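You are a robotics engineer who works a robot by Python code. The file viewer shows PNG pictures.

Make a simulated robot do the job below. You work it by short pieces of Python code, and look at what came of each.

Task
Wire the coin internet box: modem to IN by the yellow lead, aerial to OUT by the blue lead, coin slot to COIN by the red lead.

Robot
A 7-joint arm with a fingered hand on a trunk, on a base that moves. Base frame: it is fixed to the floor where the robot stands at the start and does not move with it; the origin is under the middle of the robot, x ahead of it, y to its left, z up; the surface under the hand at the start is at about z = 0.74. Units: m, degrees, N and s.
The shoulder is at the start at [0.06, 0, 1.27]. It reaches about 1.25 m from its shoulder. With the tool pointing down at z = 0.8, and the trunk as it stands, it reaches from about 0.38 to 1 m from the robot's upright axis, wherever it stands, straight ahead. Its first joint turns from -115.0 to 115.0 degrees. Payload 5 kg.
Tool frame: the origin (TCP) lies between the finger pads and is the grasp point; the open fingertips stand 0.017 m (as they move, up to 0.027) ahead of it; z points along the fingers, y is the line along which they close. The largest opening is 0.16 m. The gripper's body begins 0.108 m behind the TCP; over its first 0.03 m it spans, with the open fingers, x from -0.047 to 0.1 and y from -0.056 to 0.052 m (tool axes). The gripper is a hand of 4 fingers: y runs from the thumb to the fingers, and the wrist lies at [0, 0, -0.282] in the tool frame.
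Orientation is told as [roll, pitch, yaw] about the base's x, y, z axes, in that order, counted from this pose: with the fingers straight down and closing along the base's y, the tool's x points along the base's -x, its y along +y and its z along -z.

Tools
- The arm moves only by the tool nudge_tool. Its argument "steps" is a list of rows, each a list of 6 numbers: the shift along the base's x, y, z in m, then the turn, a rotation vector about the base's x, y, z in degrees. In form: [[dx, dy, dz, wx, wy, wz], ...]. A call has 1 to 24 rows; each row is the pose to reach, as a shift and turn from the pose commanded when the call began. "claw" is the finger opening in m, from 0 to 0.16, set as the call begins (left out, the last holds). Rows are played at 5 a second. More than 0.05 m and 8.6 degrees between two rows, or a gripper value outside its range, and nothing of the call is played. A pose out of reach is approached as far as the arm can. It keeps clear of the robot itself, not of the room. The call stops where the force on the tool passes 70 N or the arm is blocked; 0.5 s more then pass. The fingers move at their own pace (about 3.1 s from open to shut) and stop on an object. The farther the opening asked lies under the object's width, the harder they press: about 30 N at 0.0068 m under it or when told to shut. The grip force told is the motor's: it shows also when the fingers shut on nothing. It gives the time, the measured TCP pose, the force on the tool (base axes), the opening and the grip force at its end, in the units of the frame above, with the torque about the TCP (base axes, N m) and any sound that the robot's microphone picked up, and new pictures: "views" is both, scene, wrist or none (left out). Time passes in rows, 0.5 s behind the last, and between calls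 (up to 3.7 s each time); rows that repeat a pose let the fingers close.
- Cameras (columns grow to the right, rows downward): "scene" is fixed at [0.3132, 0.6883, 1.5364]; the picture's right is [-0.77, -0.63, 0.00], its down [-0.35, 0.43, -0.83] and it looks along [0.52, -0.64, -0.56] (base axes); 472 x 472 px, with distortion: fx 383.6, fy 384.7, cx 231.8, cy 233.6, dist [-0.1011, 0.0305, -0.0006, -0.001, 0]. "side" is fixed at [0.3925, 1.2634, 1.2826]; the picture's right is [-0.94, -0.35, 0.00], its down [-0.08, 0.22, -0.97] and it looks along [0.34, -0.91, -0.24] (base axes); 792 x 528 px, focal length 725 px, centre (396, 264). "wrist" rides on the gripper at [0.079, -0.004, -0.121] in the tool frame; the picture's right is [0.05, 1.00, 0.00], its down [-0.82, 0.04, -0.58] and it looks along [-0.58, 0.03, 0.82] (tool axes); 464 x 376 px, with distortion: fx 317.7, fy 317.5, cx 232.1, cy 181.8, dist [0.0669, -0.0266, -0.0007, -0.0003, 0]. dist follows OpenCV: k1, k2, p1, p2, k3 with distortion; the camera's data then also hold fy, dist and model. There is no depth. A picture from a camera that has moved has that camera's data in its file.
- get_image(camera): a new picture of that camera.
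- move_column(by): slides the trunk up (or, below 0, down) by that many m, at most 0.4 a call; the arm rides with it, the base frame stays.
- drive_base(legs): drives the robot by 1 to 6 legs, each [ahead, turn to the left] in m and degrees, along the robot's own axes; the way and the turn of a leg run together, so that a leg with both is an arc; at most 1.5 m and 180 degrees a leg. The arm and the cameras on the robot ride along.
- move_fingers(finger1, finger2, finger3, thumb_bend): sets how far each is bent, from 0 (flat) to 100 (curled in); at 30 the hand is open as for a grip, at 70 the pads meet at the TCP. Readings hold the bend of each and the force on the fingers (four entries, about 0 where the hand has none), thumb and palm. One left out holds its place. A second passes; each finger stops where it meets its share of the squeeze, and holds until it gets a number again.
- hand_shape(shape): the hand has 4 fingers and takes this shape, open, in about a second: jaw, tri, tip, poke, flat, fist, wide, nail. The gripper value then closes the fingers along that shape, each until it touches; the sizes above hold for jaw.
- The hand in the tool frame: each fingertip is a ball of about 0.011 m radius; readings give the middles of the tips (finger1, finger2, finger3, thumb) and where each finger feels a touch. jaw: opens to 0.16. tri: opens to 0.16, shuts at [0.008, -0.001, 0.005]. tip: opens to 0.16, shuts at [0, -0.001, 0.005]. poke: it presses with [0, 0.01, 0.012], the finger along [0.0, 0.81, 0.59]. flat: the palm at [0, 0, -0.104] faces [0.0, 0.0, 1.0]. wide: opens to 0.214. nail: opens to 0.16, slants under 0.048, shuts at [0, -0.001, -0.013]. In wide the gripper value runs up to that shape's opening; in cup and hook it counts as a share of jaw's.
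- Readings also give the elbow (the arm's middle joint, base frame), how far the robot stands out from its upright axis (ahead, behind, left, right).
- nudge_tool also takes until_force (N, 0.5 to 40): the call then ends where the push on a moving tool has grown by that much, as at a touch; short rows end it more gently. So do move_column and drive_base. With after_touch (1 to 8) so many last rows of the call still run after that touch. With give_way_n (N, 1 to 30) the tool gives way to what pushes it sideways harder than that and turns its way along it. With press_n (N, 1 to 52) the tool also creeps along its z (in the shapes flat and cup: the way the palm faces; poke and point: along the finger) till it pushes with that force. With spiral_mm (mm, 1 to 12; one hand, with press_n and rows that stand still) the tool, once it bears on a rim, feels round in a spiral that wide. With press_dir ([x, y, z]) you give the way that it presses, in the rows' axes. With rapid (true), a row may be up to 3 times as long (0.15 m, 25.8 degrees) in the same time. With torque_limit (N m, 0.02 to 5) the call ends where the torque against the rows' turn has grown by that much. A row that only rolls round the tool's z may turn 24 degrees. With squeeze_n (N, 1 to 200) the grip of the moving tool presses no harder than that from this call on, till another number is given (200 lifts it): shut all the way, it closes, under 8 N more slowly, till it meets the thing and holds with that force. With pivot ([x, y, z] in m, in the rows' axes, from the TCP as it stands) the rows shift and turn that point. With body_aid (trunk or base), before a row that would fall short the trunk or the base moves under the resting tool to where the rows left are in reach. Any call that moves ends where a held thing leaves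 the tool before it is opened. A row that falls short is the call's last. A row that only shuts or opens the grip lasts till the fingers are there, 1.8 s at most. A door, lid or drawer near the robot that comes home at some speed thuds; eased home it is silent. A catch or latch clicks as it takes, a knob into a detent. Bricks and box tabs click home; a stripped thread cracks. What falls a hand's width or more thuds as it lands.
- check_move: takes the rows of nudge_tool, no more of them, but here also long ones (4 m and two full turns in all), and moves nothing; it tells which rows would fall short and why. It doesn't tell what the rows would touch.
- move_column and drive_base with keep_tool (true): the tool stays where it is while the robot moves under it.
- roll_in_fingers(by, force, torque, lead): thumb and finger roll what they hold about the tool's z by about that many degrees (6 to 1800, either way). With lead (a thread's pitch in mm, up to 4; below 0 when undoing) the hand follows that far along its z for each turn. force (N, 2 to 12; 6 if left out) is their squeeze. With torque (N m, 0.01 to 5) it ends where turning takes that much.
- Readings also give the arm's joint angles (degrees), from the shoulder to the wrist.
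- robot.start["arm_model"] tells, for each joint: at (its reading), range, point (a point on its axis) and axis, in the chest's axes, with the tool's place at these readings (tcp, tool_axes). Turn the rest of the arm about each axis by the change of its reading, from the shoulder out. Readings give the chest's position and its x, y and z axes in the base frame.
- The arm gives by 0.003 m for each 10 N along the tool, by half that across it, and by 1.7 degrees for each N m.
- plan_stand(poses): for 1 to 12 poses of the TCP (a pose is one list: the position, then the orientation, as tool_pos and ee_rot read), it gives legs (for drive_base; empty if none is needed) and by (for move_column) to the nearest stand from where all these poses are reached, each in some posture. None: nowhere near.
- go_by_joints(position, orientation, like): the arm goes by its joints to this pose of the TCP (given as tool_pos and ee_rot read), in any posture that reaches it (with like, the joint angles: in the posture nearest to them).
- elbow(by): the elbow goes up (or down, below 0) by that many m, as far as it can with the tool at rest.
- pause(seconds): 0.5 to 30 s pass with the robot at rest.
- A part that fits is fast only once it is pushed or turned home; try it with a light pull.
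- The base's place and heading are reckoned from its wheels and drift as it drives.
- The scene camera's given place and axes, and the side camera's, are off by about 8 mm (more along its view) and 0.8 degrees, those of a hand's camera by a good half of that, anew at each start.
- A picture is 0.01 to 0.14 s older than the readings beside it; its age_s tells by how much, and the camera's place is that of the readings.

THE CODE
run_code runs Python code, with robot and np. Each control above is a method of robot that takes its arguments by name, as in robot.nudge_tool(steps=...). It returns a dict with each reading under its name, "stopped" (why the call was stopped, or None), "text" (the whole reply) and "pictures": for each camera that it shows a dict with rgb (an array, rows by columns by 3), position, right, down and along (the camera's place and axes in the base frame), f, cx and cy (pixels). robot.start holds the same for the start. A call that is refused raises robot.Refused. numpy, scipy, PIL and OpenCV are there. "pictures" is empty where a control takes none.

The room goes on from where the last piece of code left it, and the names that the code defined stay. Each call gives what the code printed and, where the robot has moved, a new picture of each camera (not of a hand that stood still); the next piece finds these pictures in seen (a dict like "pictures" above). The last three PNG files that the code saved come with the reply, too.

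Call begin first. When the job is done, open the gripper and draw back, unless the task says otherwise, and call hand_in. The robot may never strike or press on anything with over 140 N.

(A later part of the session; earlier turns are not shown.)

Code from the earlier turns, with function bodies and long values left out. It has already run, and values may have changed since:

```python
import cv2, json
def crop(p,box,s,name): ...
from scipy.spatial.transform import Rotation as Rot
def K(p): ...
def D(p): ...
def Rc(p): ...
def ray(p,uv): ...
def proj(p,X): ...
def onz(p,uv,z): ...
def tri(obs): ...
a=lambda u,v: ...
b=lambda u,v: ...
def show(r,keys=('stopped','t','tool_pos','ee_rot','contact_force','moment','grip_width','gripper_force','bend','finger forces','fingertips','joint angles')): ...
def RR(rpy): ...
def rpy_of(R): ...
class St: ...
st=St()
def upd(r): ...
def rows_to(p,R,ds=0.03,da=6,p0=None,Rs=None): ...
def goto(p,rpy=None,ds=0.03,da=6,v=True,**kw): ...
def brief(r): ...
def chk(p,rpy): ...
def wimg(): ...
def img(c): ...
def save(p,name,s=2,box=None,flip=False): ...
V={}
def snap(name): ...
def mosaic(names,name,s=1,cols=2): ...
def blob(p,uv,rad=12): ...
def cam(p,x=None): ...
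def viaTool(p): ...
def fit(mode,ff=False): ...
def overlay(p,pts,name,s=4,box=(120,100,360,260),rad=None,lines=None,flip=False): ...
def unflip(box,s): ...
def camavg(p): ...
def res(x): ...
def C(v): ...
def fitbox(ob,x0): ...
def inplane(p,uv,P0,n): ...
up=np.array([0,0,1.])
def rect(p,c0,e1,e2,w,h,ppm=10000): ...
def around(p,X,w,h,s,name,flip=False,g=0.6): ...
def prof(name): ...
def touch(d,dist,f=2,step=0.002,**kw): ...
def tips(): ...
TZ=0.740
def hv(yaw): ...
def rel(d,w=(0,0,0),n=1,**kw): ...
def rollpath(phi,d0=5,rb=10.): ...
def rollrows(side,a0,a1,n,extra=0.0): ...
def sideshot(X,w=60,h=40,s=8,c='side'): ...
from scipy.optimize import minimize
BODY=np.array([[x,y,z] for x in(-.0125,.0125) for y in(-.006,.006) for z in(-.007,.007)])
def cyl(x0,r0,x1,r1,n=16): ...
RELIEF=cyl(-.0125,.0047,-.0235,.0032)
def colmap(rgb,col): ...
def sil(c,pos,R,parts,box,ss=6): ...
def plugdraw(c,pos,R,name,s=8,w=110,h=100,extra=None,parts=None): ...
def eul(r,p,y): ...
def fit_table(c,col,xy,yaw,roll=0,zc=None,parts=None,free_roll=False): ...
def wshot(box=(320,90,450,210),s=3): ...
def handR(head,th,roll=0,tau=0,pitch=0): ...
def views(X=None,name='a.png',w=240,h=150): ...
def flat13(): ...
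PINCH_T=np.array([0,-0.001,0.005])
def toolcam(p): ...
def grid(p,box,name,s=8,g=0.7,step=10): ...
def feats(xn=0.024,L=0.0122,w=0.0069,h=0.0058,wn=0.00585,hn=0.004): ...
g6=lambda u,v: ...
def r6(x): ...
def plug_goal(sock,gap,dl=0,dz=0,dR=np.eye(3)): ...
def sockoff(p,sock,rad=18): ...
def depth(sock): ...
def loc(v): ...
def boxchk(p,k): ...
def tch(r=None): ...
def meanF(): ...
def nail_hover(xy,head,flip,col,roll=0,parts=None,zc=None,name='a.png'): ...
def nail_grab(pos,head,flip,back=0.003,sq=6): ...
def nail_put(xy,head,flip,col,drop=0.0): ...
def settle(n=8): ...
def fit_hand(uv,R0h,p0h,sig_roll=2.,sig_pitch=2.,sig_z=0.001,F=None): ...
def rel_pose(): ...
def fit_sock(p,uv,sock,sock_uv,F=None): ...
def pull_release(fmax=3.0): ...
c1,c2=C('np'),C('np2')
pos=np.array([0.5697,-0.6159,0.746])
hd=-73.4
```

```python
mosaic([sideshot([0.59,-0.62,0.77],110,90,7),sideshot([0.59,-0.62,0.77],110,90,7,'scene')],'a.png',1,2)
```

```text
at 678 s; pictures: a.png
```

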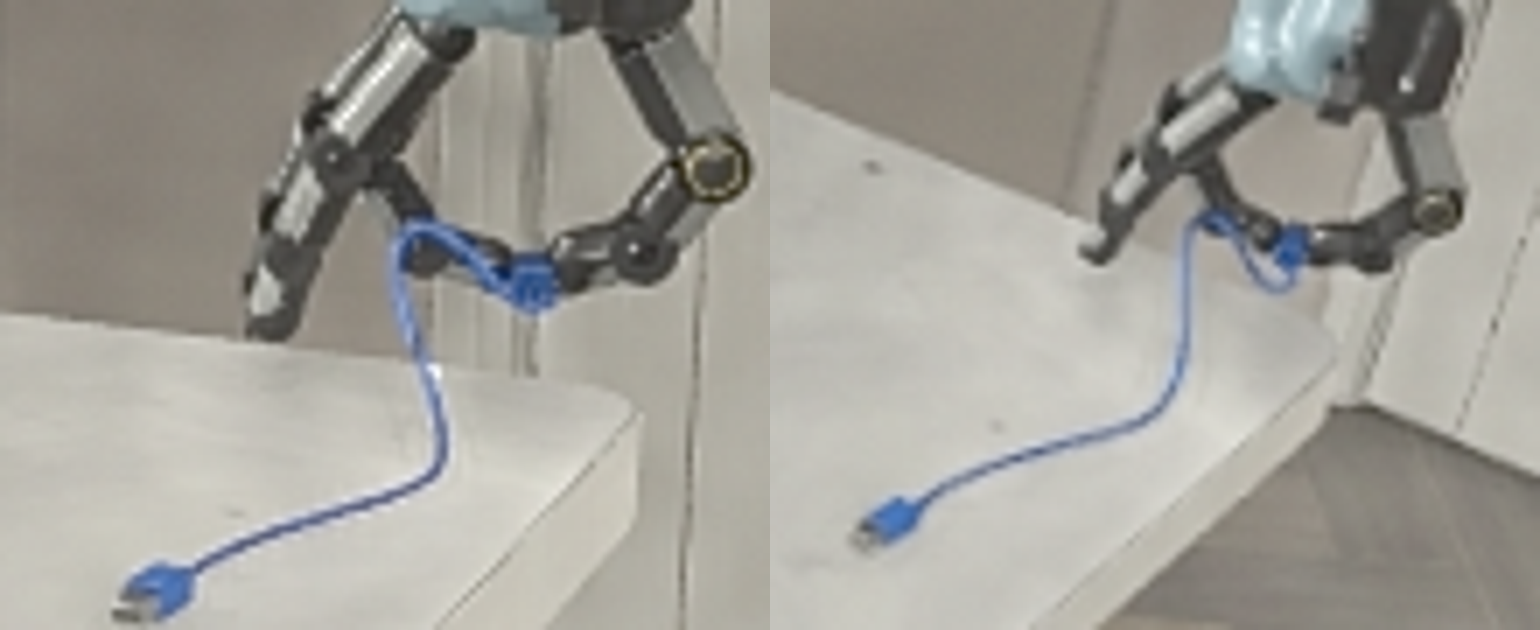

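```python
goto([0.57,-0.68,0.86],[0,0,-85],ds=0.012,v=False)
ims=[sideshot([0.60,-0.55,0.85],130,130,4,'scene')]
goto([0.60,-0.56,1.03],[0,0,-95],ds=0.015,v=False)
goto([0.63,-0.42,1.15],[0,0,-100],ds=0.015,v=False)
goto([0.655,-0.24,1.23],[0,0,-100],ds=0.012,v=False)
upd(robot.pause(seconds=2)); show(st.r)
pc=img('scene')
print([onz(pc,uv,0.72) for uv in [(322,296),(253.5,340),(288,297)]])
mosaic(ims,'a.png',1,1)
```

```text
stopped: None | t: 693.0 | tool_pos: [0.6549, -0.2405, 1.2276] | ee_rot: [0.1, 0.4, -99.9] | contact_force: [1.1, 0.1, 0.3] | moment: [0.0, -0.02, 0.01] | grip_width: 0.0088 | gripper_force: 10.2 | bend: [27.0, 73.0, 27.0, 57.0] | finger forces: [0.0, 9.5, 0.0, 0.0, 9.5, 0.1] | fingertips: [[0.0301, 0.0954, 0.0048], [-0.0003, 0.0131, -0.0127], [-0.0297, 0.0946, 0.0039], [-0.0004, -0.0201, -0.0146]] | joint angles: [22.5, 22.6, 0.3, 100.1, 0.4, 57.4, -12.5]
[array([ 0.6447, -0.1588,  0.72  ]), array([0.7067, 0.1128, 0.72  ]), array([ 0.7247, -0.0891,  0.72  ])]
at 693 s; pictures: scene, wrist, side, a.png
```

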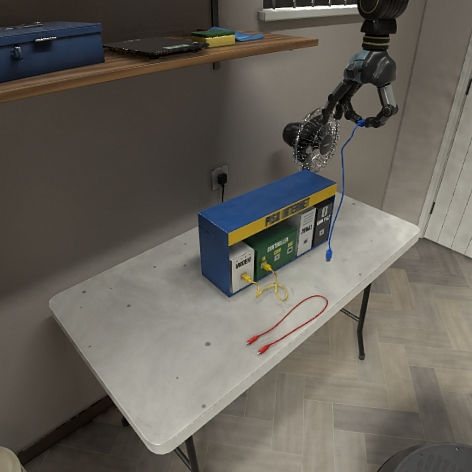

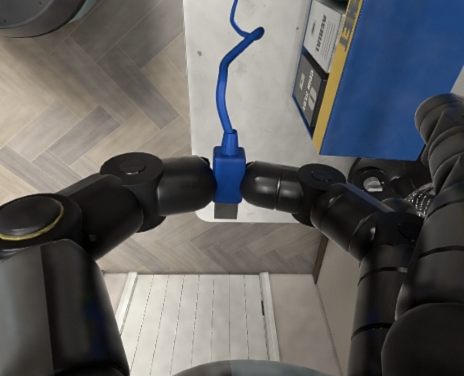

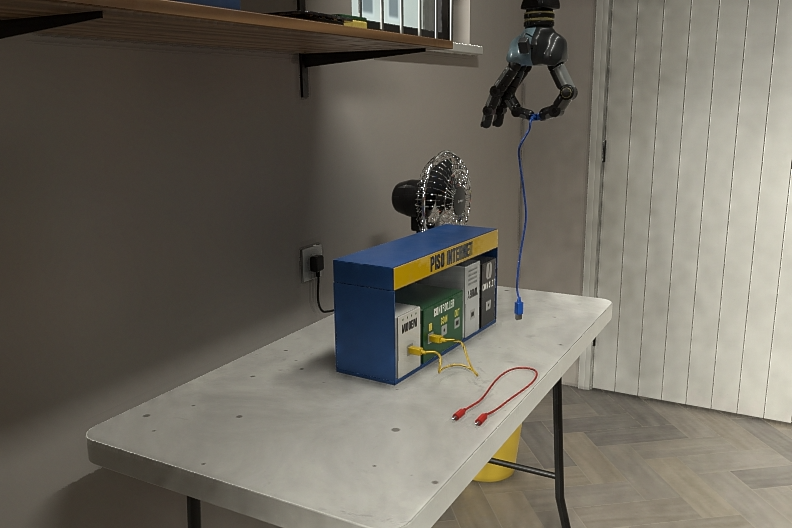

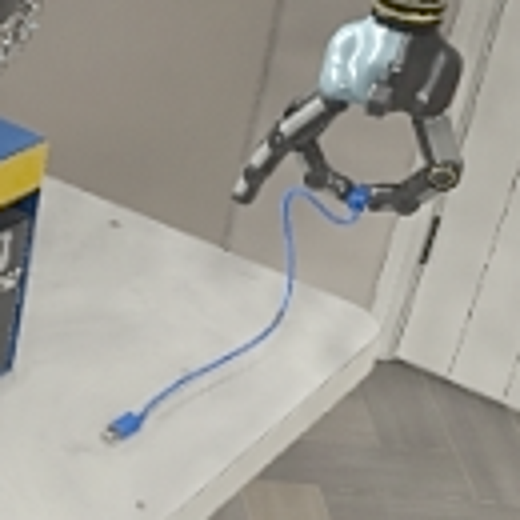

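```python
ims=[sideshot([0.66,-0.2,1.0],100,230,3)]
upd(robot.pause(seconds=12))
ims.append(sideshot([0.66,-0.2,1.0],100,230,3))
ps,pc=img('side'),img('scene')
X,e=tri([(ps,(518.5,319)),(pc,(328,261))]); print(X+[0,0.027,0.023],e,X+[0,0.027,0.023]-st.p)
mosaic(ims,'a.png',1,2)
```

```text
[ 0.6703 -0.201   0.8226] [array([-1.3, -0.7]), array([0.8, 0.6])] [ 0.0154  0.0395 -0.405 ]
at 706 s; pictures: scene, wrist, side, a.png
```

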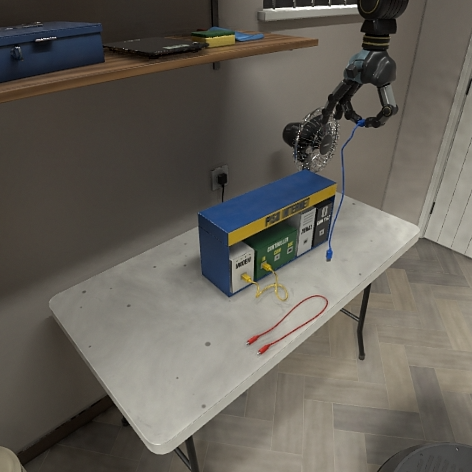

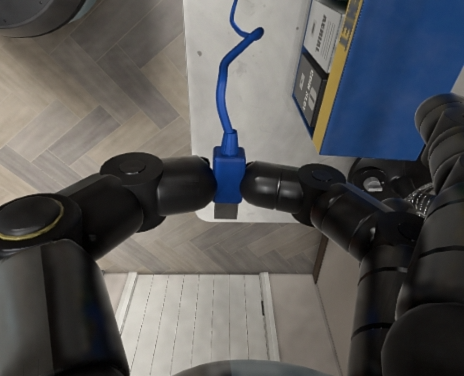

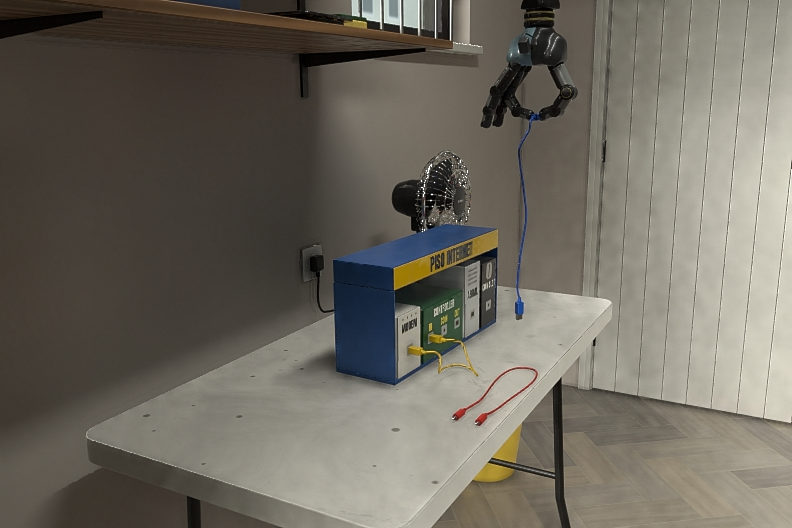

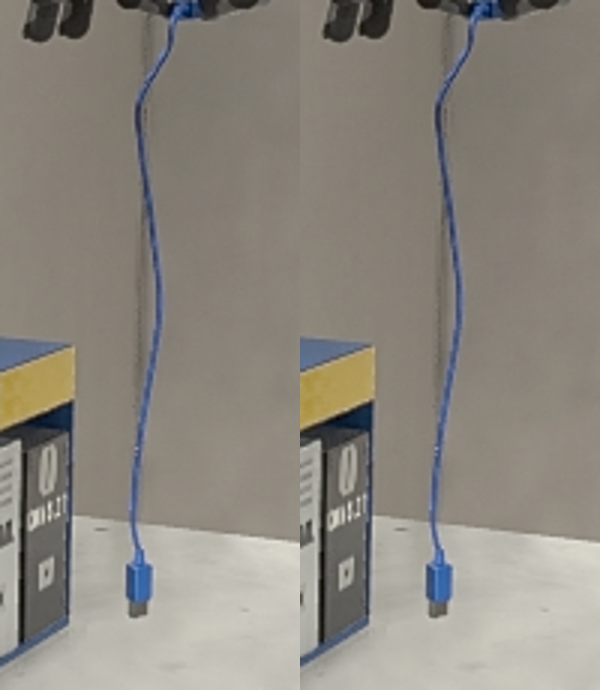

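```python
goto([0.64,-0.235,1.165],[0,0,-100],ds=0.008,v=False); upd(robot.pause(seconds=1))
B=np.array([0.655,-0.195,TZ]); L=hv(-100.5); ims=[]
for k,phi in enumerate([4,10,20,32,45,58,70,80]):
    f=np.radians(phi); P=B+L*(0.04+0.405*np.sin(f))+up*0.403*np.cos(f)
    goto(P,[0,0,-100],ds=0.008 if phi>10 else 0.004,v=False)
    if k in(2,4,7): ims.append(sideshot([0.62,-0.42,0.80],150,130,4,'scene'))
mosaic(ims,'a.png',1,3); show(st.r)
```

```text
stopped: None | t: 731.1 | tool_pos: [0.5756, -0.6275, 0.8098] | ee_rot: [0.1, 0.1, -100.0] | contact_force: [-0.2, 0.3, -0.2] | moment: [-0.04, 0.01, -0.01] | grip_width: 0.0088 | gripper_force: 10.1 | bend: [27.0, 73.0, 27.0, 57.0] | finger forces: [0.0, 9.4, 0.1, 0.0, 9.4, 0.0] | fingertips: [[0.0301, 0.0954, 0.0048], [-0.0003, 0.0131, -0.0127], [-0.0297, 0.0946, 0.0039], [-0.0004, -0.0201, -0.0146]] | joint angles: [50.2, 69.0, -0.7, 70.8, 1.2, 40.1, -41.4]
at 731 s; pictures: scene, wrist, side, a.png
```

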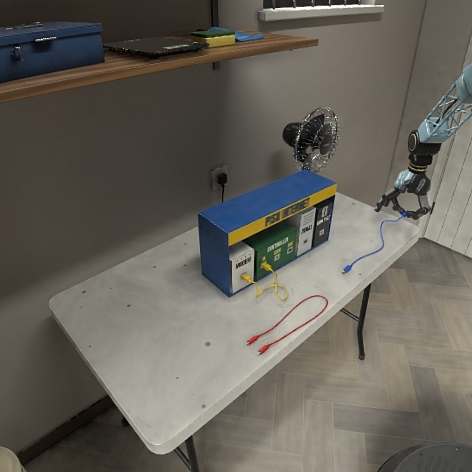

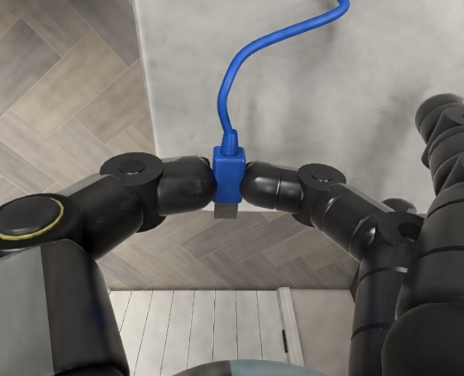

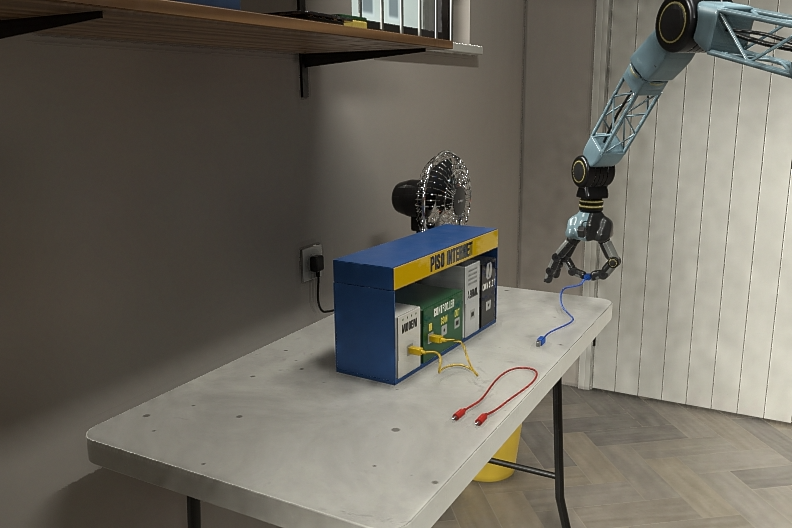

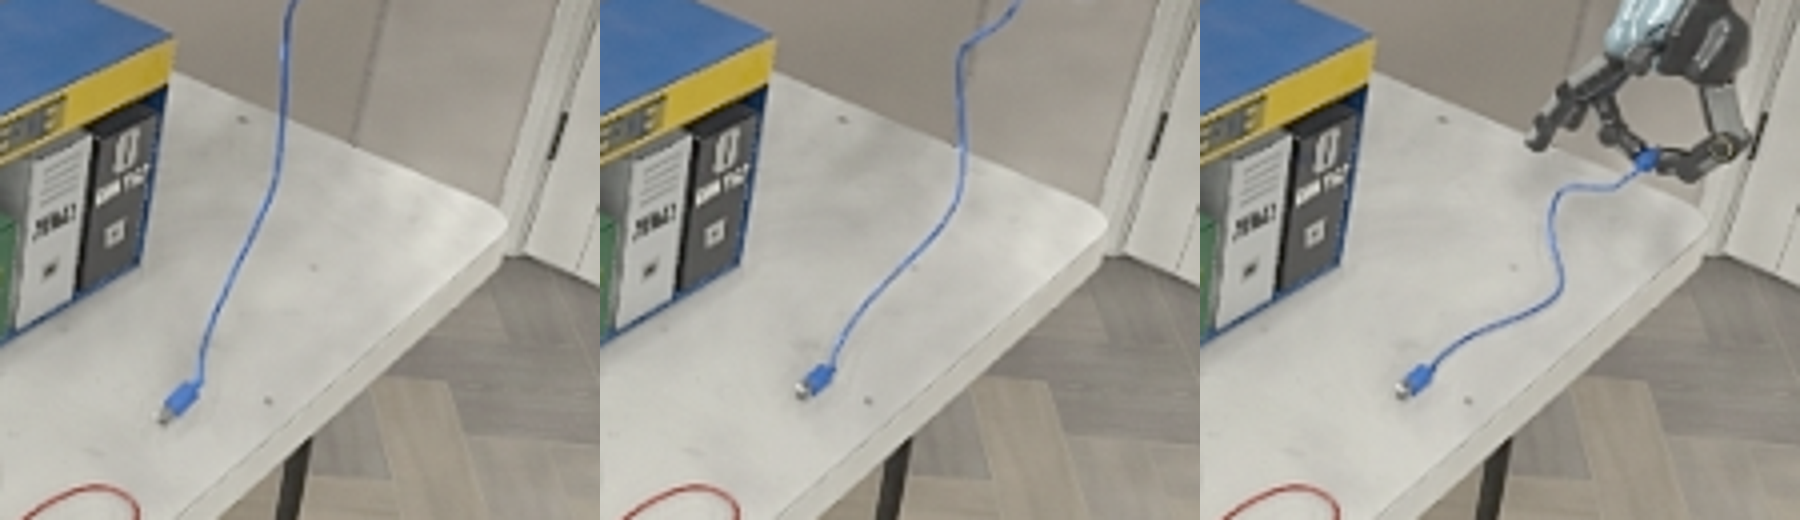

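```python
pos,hd=nail_put((0.562,-0.655),-83,False,'b')
show(st.r)
mosaic([sideshot([0.59,-0.58,0.76],90,70,8),sideshot([0.59,-0.58,0.76],90,70,8,'scene')],'b.png',1,2)
```

```text
[ 0.5638 -0.6546  0.7435] [0.0, 9.4, 0.0, 0.0, 9.4, 0.1] ['touch: [-, [-0.0005, 0.0056, -0.0119], -, [0.0, -0.0094, -0.0144]]', 'stopped in row 11: the force on the tool changed by as much as was asked; the commanded po']
0 [ 0.5628 -0.6551  0.747 ] [ 562.8276 -655.1178  -92.3059] 239.91140747070312
90 [ 0.5631 -0.6564  0.746 ] [ 563.0858 -656.414   -91.4889] 168.59042358398438
stopped: None | t: 746.1 | tool_pos: [0.5625, -0.6549, 0.7783] | ee_rot: [0.0, 0.1, -83.2] | contact_force: [-0.4, 1.0, -0.3] | moment: [0.0, -0.02, 0.0] | grip_width: 0.0296 | gripper_force: 0.0 | bend: [2.0, 67.0, 1.0, 52.0] | finger forces: [0.0, 0.1, 0.0, 0.0, 0.1, 0.0] | fingertips: [[0.0305, 0.1234, -0.0152], [0.0, 0.0262, -0.0108], [-0.0302, 0.125, -0.0152], [-0.0003, -0.028, -0.014]] | joint angles: [54.1, 73.3, 2.9, 65.6, -4.2, 41.2, -56.9]
at 746 s; pictures: scene, wrist, side, a.png, b.png
```

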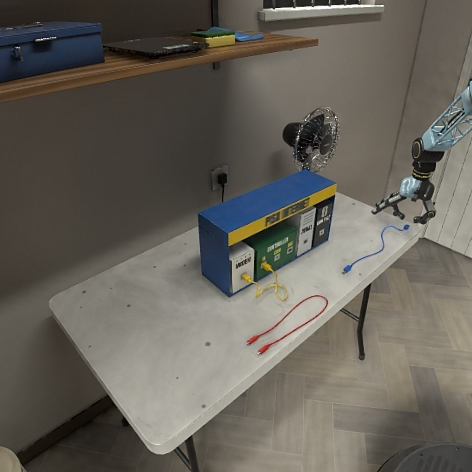

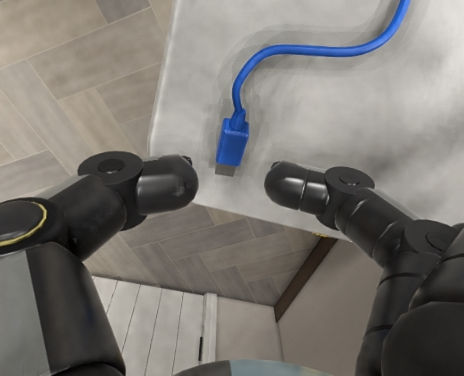

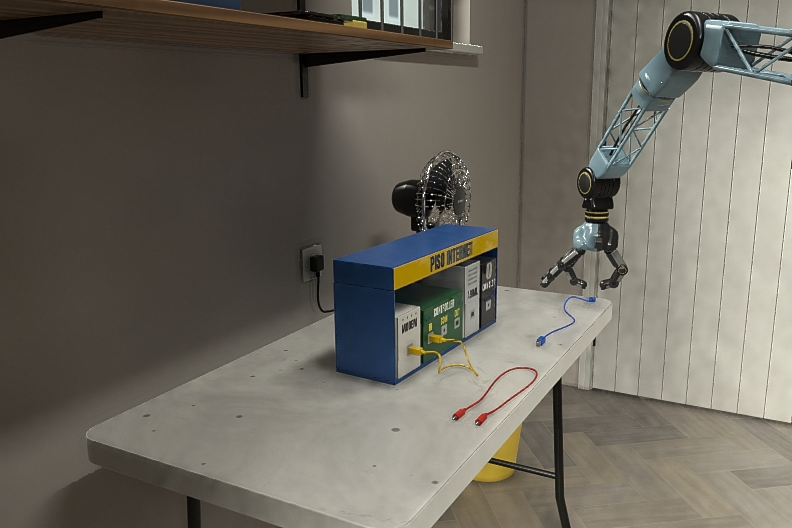

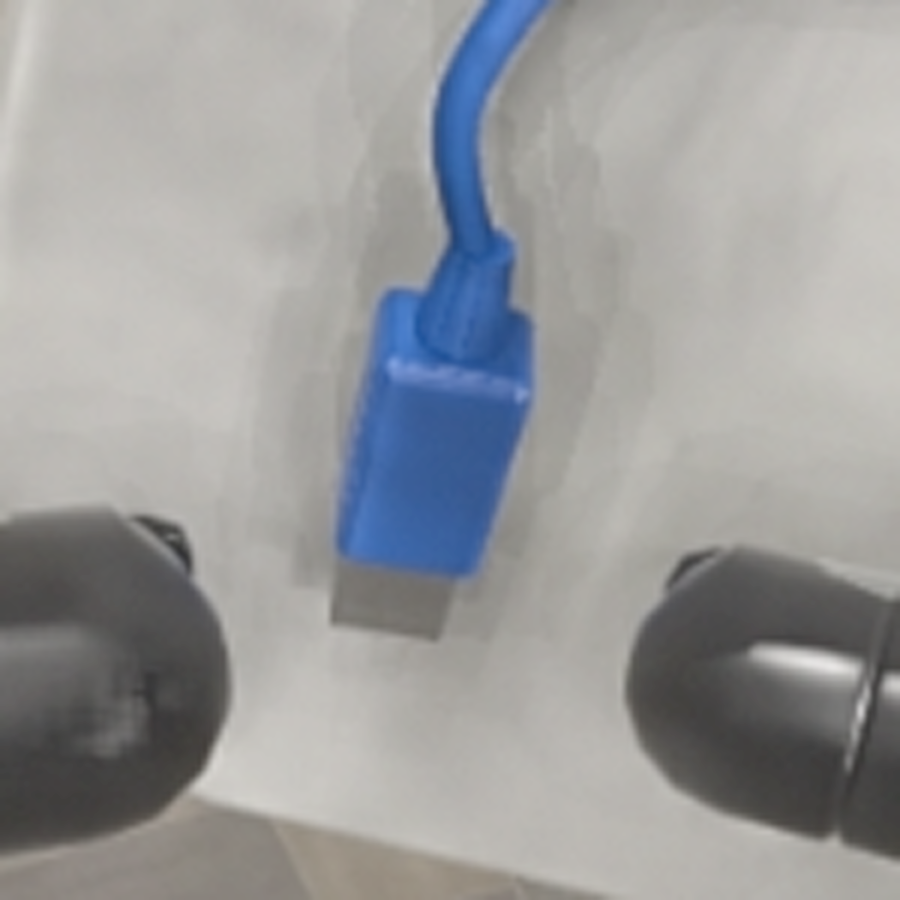

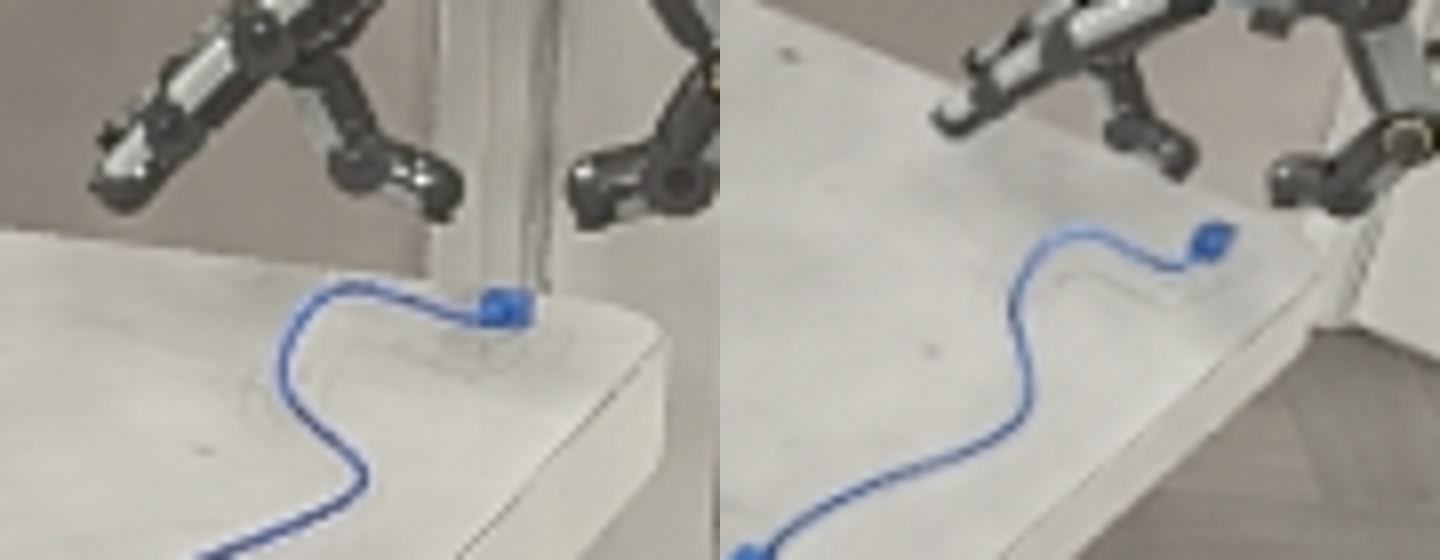

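```python
print(fit_table(C('np'),'b',pos[:2],hd,roll=90,free_roll=True)[2:])
b1p,b1h=pos.copy(),hd
goto([0.55,-0.58,0.93],[0,0,-100],v=False)
upd(robot.hand_shape(shape='tip')); upd(robot.nudge_tool(steps=[[0]*6]*2,claw=0.034))
goto([0.55,-0.56,0.95],[0,0,-185],da=8,v=False)
goto([0.55,-0.56,0.95],[0,0,-265],da=8)
Rg=handR(-90,68,3,-3)
print(chk([0.555,-0.60,0.90],Rg))
print(robot.start['arm_model'] if 0 else [ (j['range']) for j in robot.start['arm_model']['joints']] if 'joints' in robot.start['arm_model'] else robot.start['arm_model'])
```

```text
(array([ 563.3972, -655.533 ,  -89.6006,  102.4949]), np.float64(181.28067016601562))
stopped: None | t: 757.6 | tool_pos: [0.549, -0.5603, 0.9499] | ee_rot: [-0.2, -0.3, 95.1] | contact_force: [-1.1, 0.4, 0.3] | grip_width: 0.034 | gripper_force: 0.2 | joint angles: [24.8, 57.7, -37.3, 89.1, 43.8, 48.6, 95.6] | elbow: [0.4522, -0.2105, 1.5158]
Traceback (most recent call last):
  File "code103", line 8, in <module>
    print(chk([0.555,-0.60,0.90],Rg))
          ~~~^^^^^^^^^^^^^^^^^^^^^^^
  File "code6", line 26, in chk
    return robot.check_move(steps=[list(np.r_[d,w]*(i+1)/n) for i in range(n)])['text']
                                        ~~~~~^^^^^
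ValueError: all the input arrays must have same number of dimensions, but the array at index 0 has 1 dimension(s) and the array at index 1 has 2 dimension(s)
at 758 s; pictures: scene, wrist, side
```

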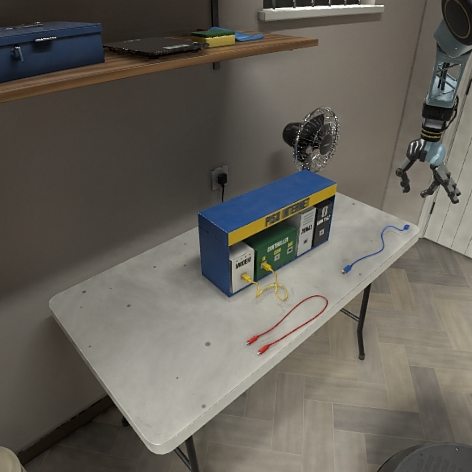

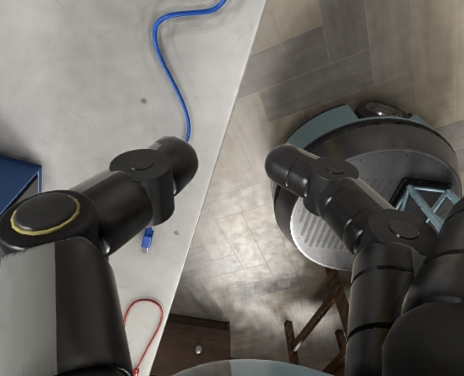

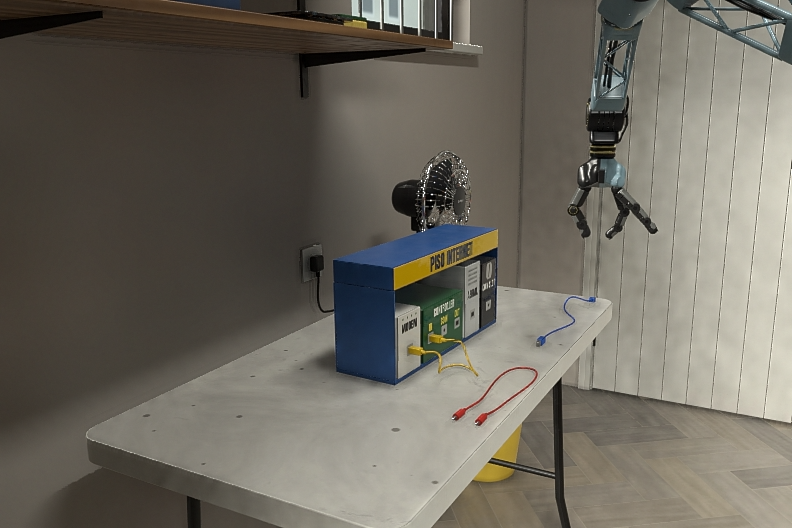

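```python
print(chk([0.555,-0.62,0.90],rpy_of(Rg)))
goto([0.555,-0.62,0.90],Rg,ds=0.02,da=5)
show(st.r)
```

```text
every row is in reach
fingertips at the last pose, as now bent (base frame): [[0.432, -0.612, 0.93], [0.527, -0.624, 0.898], [0.434, -0.589, 0.875], [0.585, -0.625, 0.901]]
stopped: None | t: 760.9 | tool_pos: [0.5554, -0.62, 0.9013] | ee_rot: [-4.7, 67.7, 82.7] | contact_force: [-0.7, 0.3, 0.3] | grip_width: 0.034 | gripper_force: 0.1 | joint angles: [-5.3, 86.1, -53.5, 101.3, 80.1, -14.7, 103.5] | elbow: [0.5622, 0.0121, 1.2811]
stopped: None | t: 760.9 | tool_pos: [0.5554, -0.62, 0.9013] | ee_rot: [-4.7, 67.7, 82.7] | contact_force: [-0.7, 0.3, 0.3] | moment: [0.06, 0.01, 0.03] | grip_width: 0.034 | gripper_force: 0.1 | bend: [2.0, 62.0, 2.0, 62.0] | finger forces: [0.1, 0.1, 0.1, 0.1, 0.0, 0.1] | fingertips: [[0.0303, 0.1228, -0.013], [0.0002, 0.0284, 0.0061], [-0.0303, 0.1234, -0.0152], [-0.0004, -0.0296, 0.0037]] | joint angles: [-5.3, 86.1, -53.5, 101.3, 80.1, -14.7, 103.5]
at 761 s; pictures: scene, wrist, side
```

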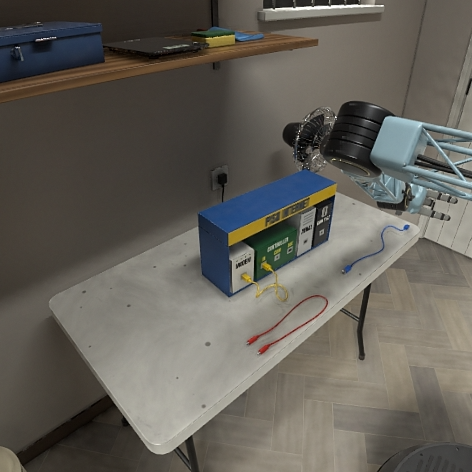

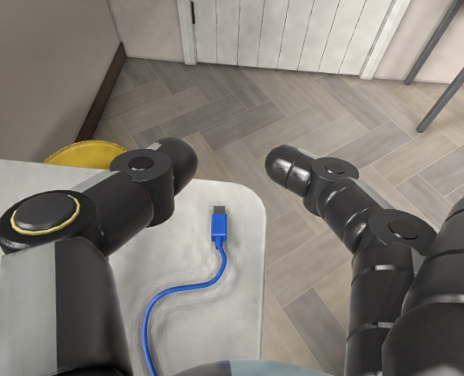

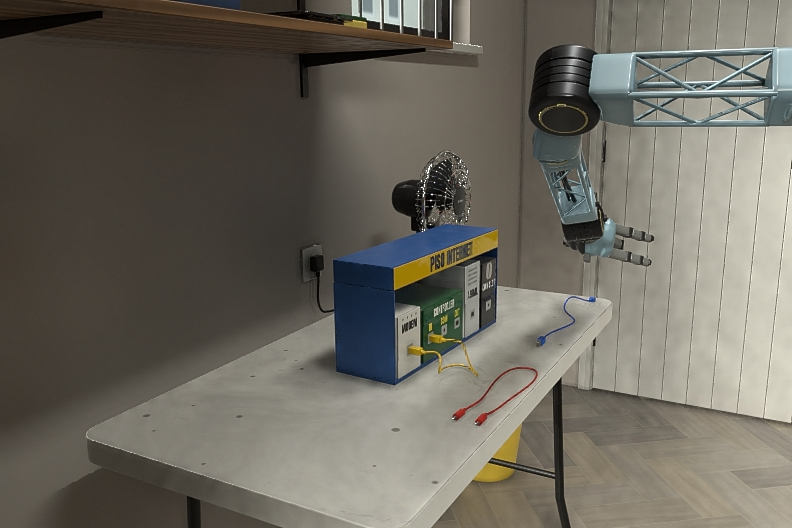

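```python
def slant_tcp(pos,head,Rg,back,z):
    P=pos-hv(head)*back; P[2]=z; return P-Rg@PINCH_T
Rg=handR(-90,68,3,-3)
goto(slant_tcp(b1p,-90,Rg,0.007,TZ+0.05),Rg,ds=0.015)
p=snap('sh')
for fr in (False,True):
    pos,R,x,e=fit_table(C(p),'b',b1p[:2],-90,roll=90,free_roll=fr); print(pos,x,e)
pos,R,x,e=fit_table(C(p),'b',b1p[:2],-90,roll=90)
plugdraw(C(p),pos,R,'a.png'); print(tips())
```

```text
stopped: None | t: 763.0 | tool_pos: [0.5615, -0.6459, 0.7907] | ee_rot: [-5.2, 68.2, 82.0] | contact_force: [-0.4, 0.3, 0.4] | grip_width: 0.034 | gripper_force: 0.1 | joint angles: [0.8, 95.7, -48.6, 88.7, 91.2, -19.7, 96.4] | elbow: [0.5545, -0.0394, 1.203]
[ 0.5627 -0.6593  0.746 ] [ 562.6869 -659.3356  -90.1747] 184.15951538085938
[ 0.5628 -0.659   0.7465] [ 562.7779 -658.9671  -89.5817   94.5022] 176.12533569335938
[[ 0.4376 -0.6386  0.8211]
 [ 0.5326 -0.6501  0.7893]
 [ 0.4401 -0.6141  0.7657]
 [ 0.5906 -0.6506  0.7916]]
at 763 s; pictures: scene, wrist, side, a.png
```

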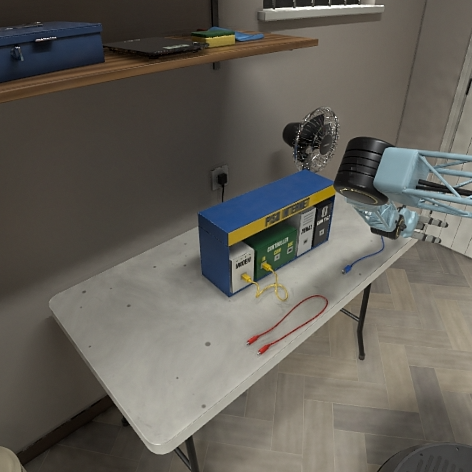

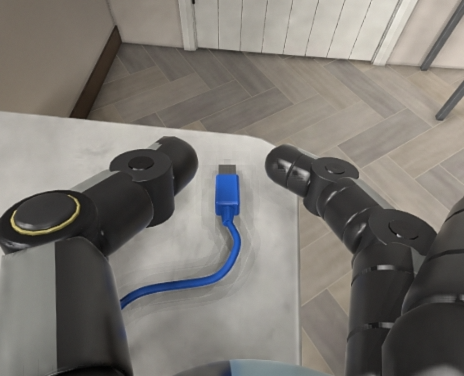

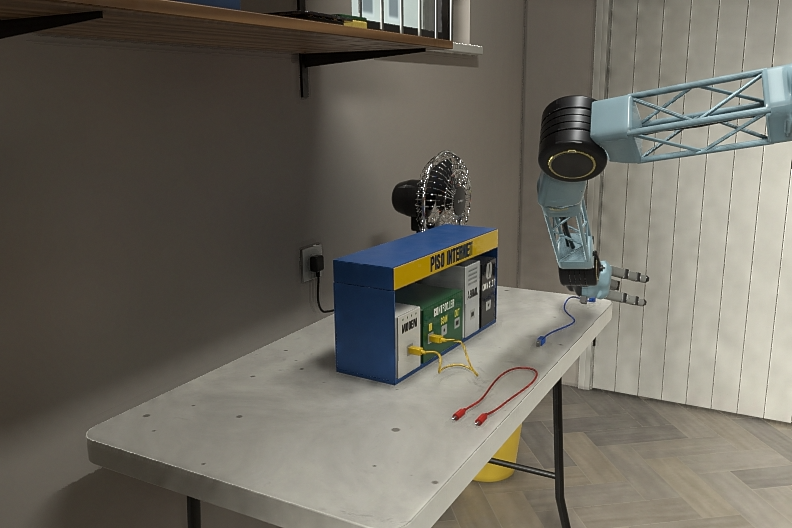

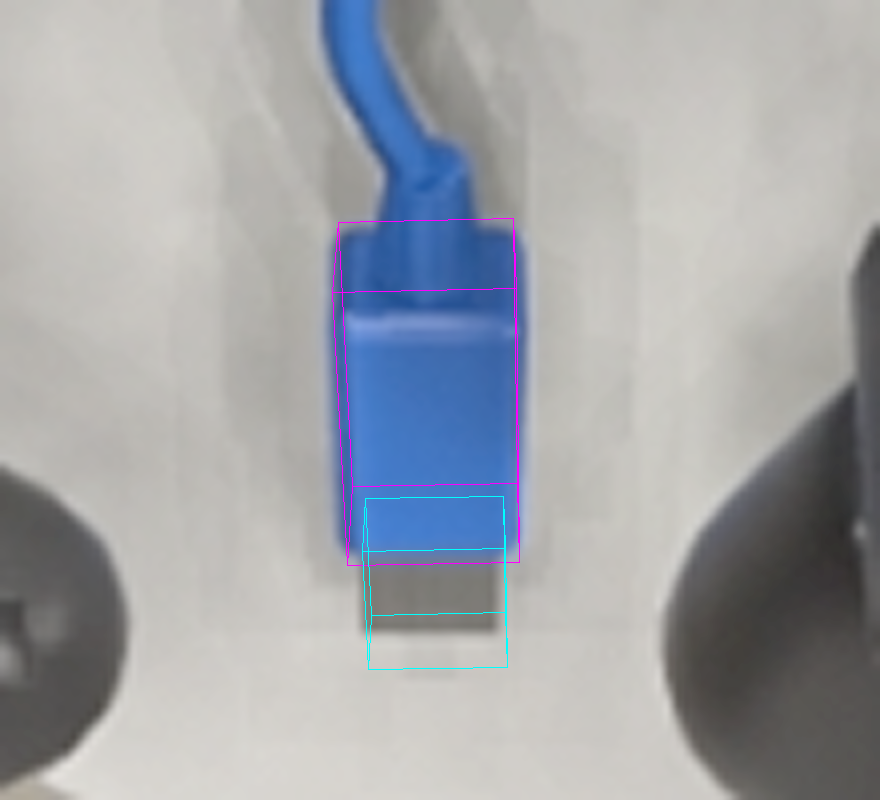

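```python
def fit_multi(cs,col,pos,R,parts=None):
    parts=parts or [BODY,RELIEF]; Ms=[colmap(c['rgb'],col) for c in cs]
    def pose(x): return pos+x[:3]/1000,R@Rot.from_rotvec(np.radians(x[3:6])).as_matrix()
    x=np.zeros(6)
    for blur in (2,0,0):
        data=[]
        for c,M in zip(cs,Ms):
            u,v=proj(c,pose(x)[0])[0]; box=np.array([max(0,u-45),max(0,v-45),min(c['rgb'].shape[1],u+45),min(c['rgb'].shape[0],v+45)]).astype(int)
            g=(lambda a:cv2.GaussianBlur(a,(0,0),blur)) if blur else (lambda a:a)
            data.append((c,box,g(M[box[1]:box[3],box[0]:box[2]].astype(np.float32))))
        f=lambda x:sum(((g(sil(c,*pose(x),parts,box))-mm)**2).sum() for c,box,mm in data)
        o=minimize(f,x,method='Nelder-Mead',options=dict(initial_simplex=np.vstack([x,x+np.diag([2,2,2,6,6,6])]),xatol=0.03,fatol=0.02,maxfev=900)); x=o.x
    return (*pose(x),o.fun)
P_,R_,e=fit_multi([C('np'),C('sh')],'b',pos+[0,0,0.002],R)
print(P_,Rot.from_matrix(R_@eul(-90,0,0)).as_euler('xyz',degrees=True),e)
plugdraw(C('sh'),P_,R_,'a.png'); plugdraw(C('np'),P_,R_,'b.png')
```

```text
[ 0.5628 -0.6557  0.7494] [  2.1852  13.2168 -90.5219] 258.0810241699219
at 763 s; pictures: a.png, b.png
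```

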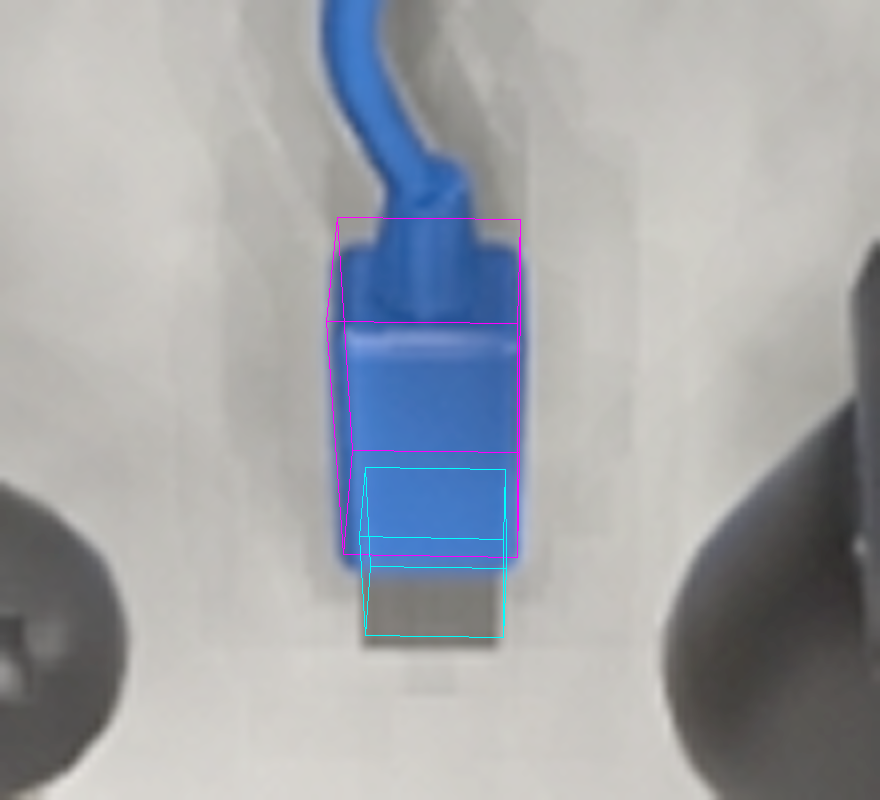

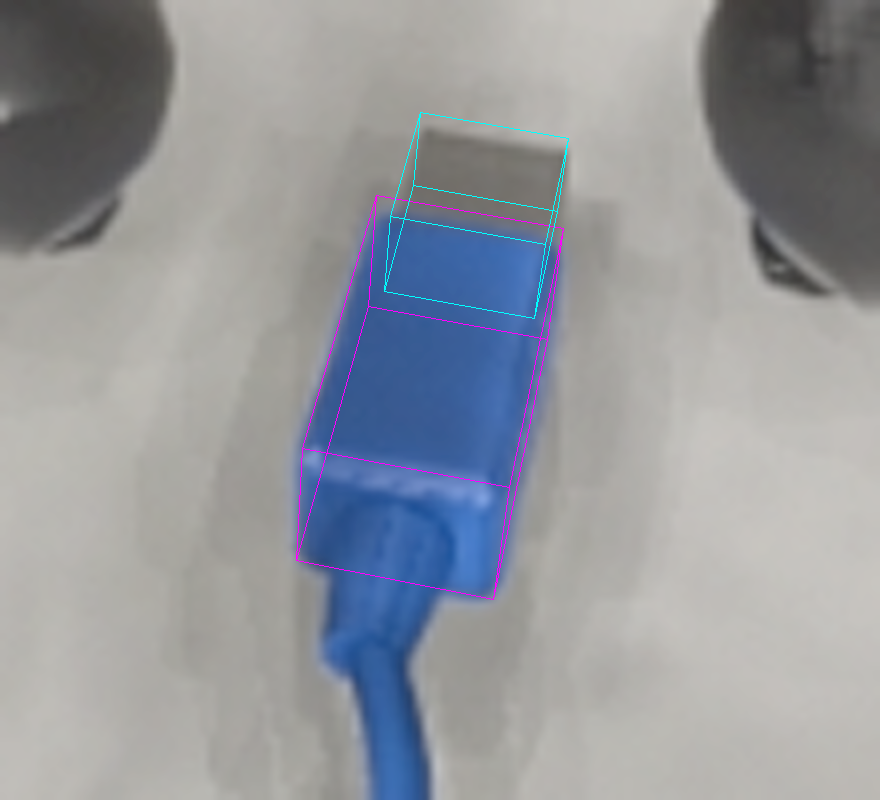

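```python
b1p=np.array([0.5628,-0.6563,0.7494]); head=-90.5
Rg=handR(head,58,2,-3)
goto(slant_tcp(b1p,head,Rg,0.006,TZ+0.04),Rg,ds=0.01,da=4,v=False)
goto(slant_tcp(b1p,head,Rg,0.006,TZ+0.02),Rg,ds=0.005,v=False)
ims=[wshot((165,110,305,240),4)]
r=touch([0,0,-1],0.012,2,0.001); print(st.p+st.R@PINCH_T,r['finger forces'],tch()); print(tips())
ims.append(wshot((165,110,305,240),4)); mosaic(ims,'a.png',1,2); show(st.r)
```

```text
[ 0.562  -0.6497  0.7534] [0.1, 0.0, 0.0, 0.0, 1.2, 0.0] ['touch: [-, -, -, [-0.0078, -0.0336, 0.018]]', 'stopped in row 7: the force on the tool changed by as much as was asked; the commanded pos']
[[ 0.438  -0.6447  0.7876]
 [ 0.5326 -0.6493  0.7528]
 [ 0.4395 -0.6105  0.7375]
 [ 0.5898 -0.6505  0.7544]]
stopped: stopped in row 7: the force on the tool changed by as much as was asked; the commanded pose now lies on the row's line, as far along as the tool got | t: 767.6 | tool_pos: [0.5612, -0.6454, 0.7561] | ee_rot: [-0.9, 57.8, 86.5] | contact_force: [-1.4, -0.5, 0.5] | moment: [0.01, -0.03, 0.02] | grip_width: 0.0339 | gripper_force: 0.1 | bend: [2.0, 62.0, 2.0, 62.0] | finger forces: [0.1, 0.0, 0.0, 0.0, 1.2, 0.0] | fingertips: [[0.0303, 0.1228, -0.013], [0.0002, 0.0284, 0.0061], [-0.0303, 0.1234, -0.0152], [0.0003, -0.0288, 0.0042]] | joint angles: [5.1, 92.7, -46.0, 87.4, 84.6, -12.0, 96.1]
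at 768 s; pictures: scene, wrist, side, a.png
```

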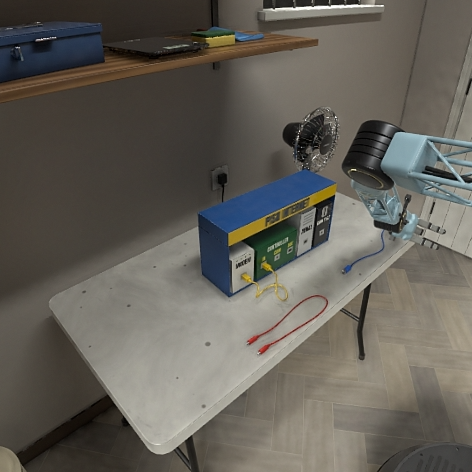

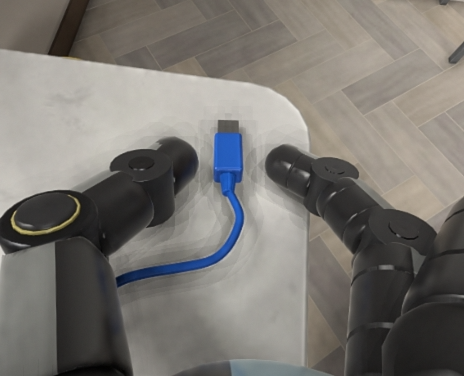

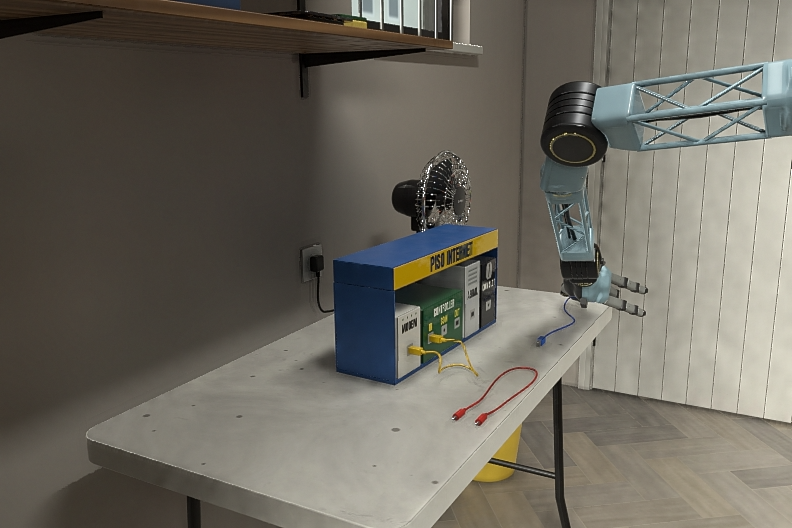

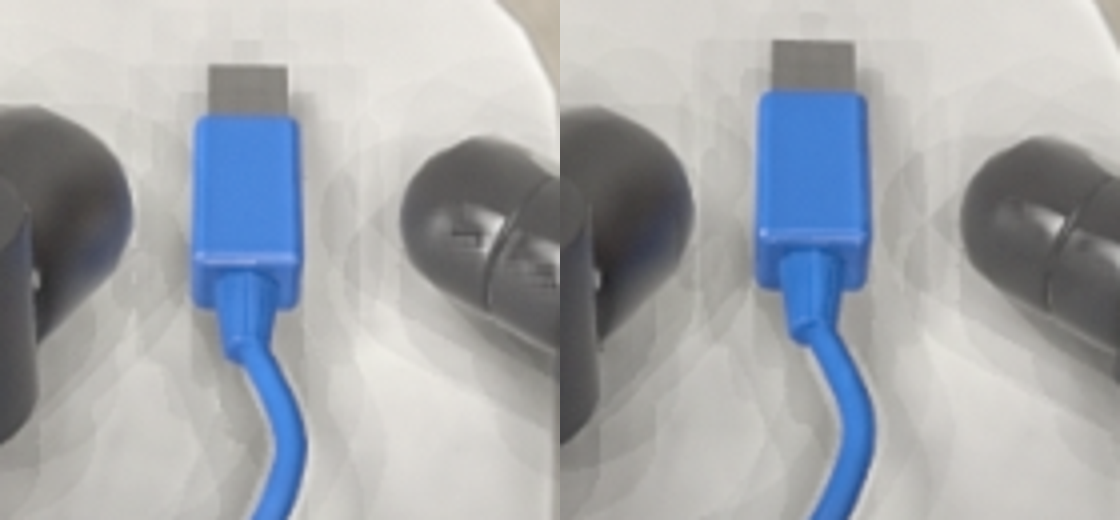

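```python
rel([0.0015,-0.0005,0.0],n=2)
W_=(165,100,305,230); ims=[wshot(W_,3)]
r=upd(robot.nudge_tool(steps=[[0]*6]*6,claw=0.0,squeeze_n=6,press_n=1.5,press_dir=[0,0,-1])); Rclose=st.R.copy(); print(st.p+st.R@PINCH_T,r['grip_width'],r['finger forces'],r['text'][r['text'].find('touch'):][:200]); ims.append(wshot(W_,3))
r=rel([0,0,0.03],n=5); print(r['stopped'],r['grip_width'],r['finger forces']); ims.append(wshot(W_,3))
upd(robot.nudge_tool(steps=[[0]*6]*3,claw=0.0,squeeze_n=15)); flat13(); ims.append(wshot(W_,3)); mosaic(ims,'a.png',1,4); show(st.r); print(st.r['text'][st.r['text'].find('touch'):][:200])
```

```text
[ 0.5637 -0.6509  0.7529] 0.0111 [0.1, 5.6, 0.0, 0.0, 7.8, 0.1] touch: [-, [-0.0001, 0.0067, 0.0057], -, [-0.0014, -0.012, 0.0088]]
joint angles: [5.4, 92.5, -45.6, 86.8, 88.4, -12.4, 92.4]
elbow: [0.5522, -0.0756, 1.2283]
joints allow a turn about the tool's z of
None 0.0111 [0.0, 3.5, 0.0, 0.1, 3.5, 0.1]
stopped: None | t: 778.1 | tool_pos: [0.5628, -0.6466, 0.7859] | ee_rot: [-0.8, 57.8, 86.1] | contact_force: [-0.1, -0.7, -0.1] | moment: [0.02, 0.01, 0.03] | grip_width: 0.1256 | gripper_force: 5.9 | bend: [7.0, 68.0, 10.0, 67.0] | finger forces: [0.0, 6.4, 0.0, 0.1, 6.4, 0.1] | fingertips: [[0.03, 0.1186, -0.01], [-0.0002, 0.015, 0.0062], [-0.0297, 0.1143, -0.0068], [-0.0004, -0.0186, 0.0038]] | joint angles: [4.6, 89.8, -46.5, 89.7, 85.0, -11.3, 94.2]
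touch: [-, [0.0002, 0.0074, 0.0061], -, [0.0003, -0.0093, 0.005]]
joint angles: [4.6, 89.8, -46.5, 89.7, 85.0, -11.3, 94.2]
elbow: [0.5558, -0.0734, 1.2537]
trunk travel left (down, up): [-0.636, 0.35
at 778 s; pictures: scene, wrist, side, a.png
```

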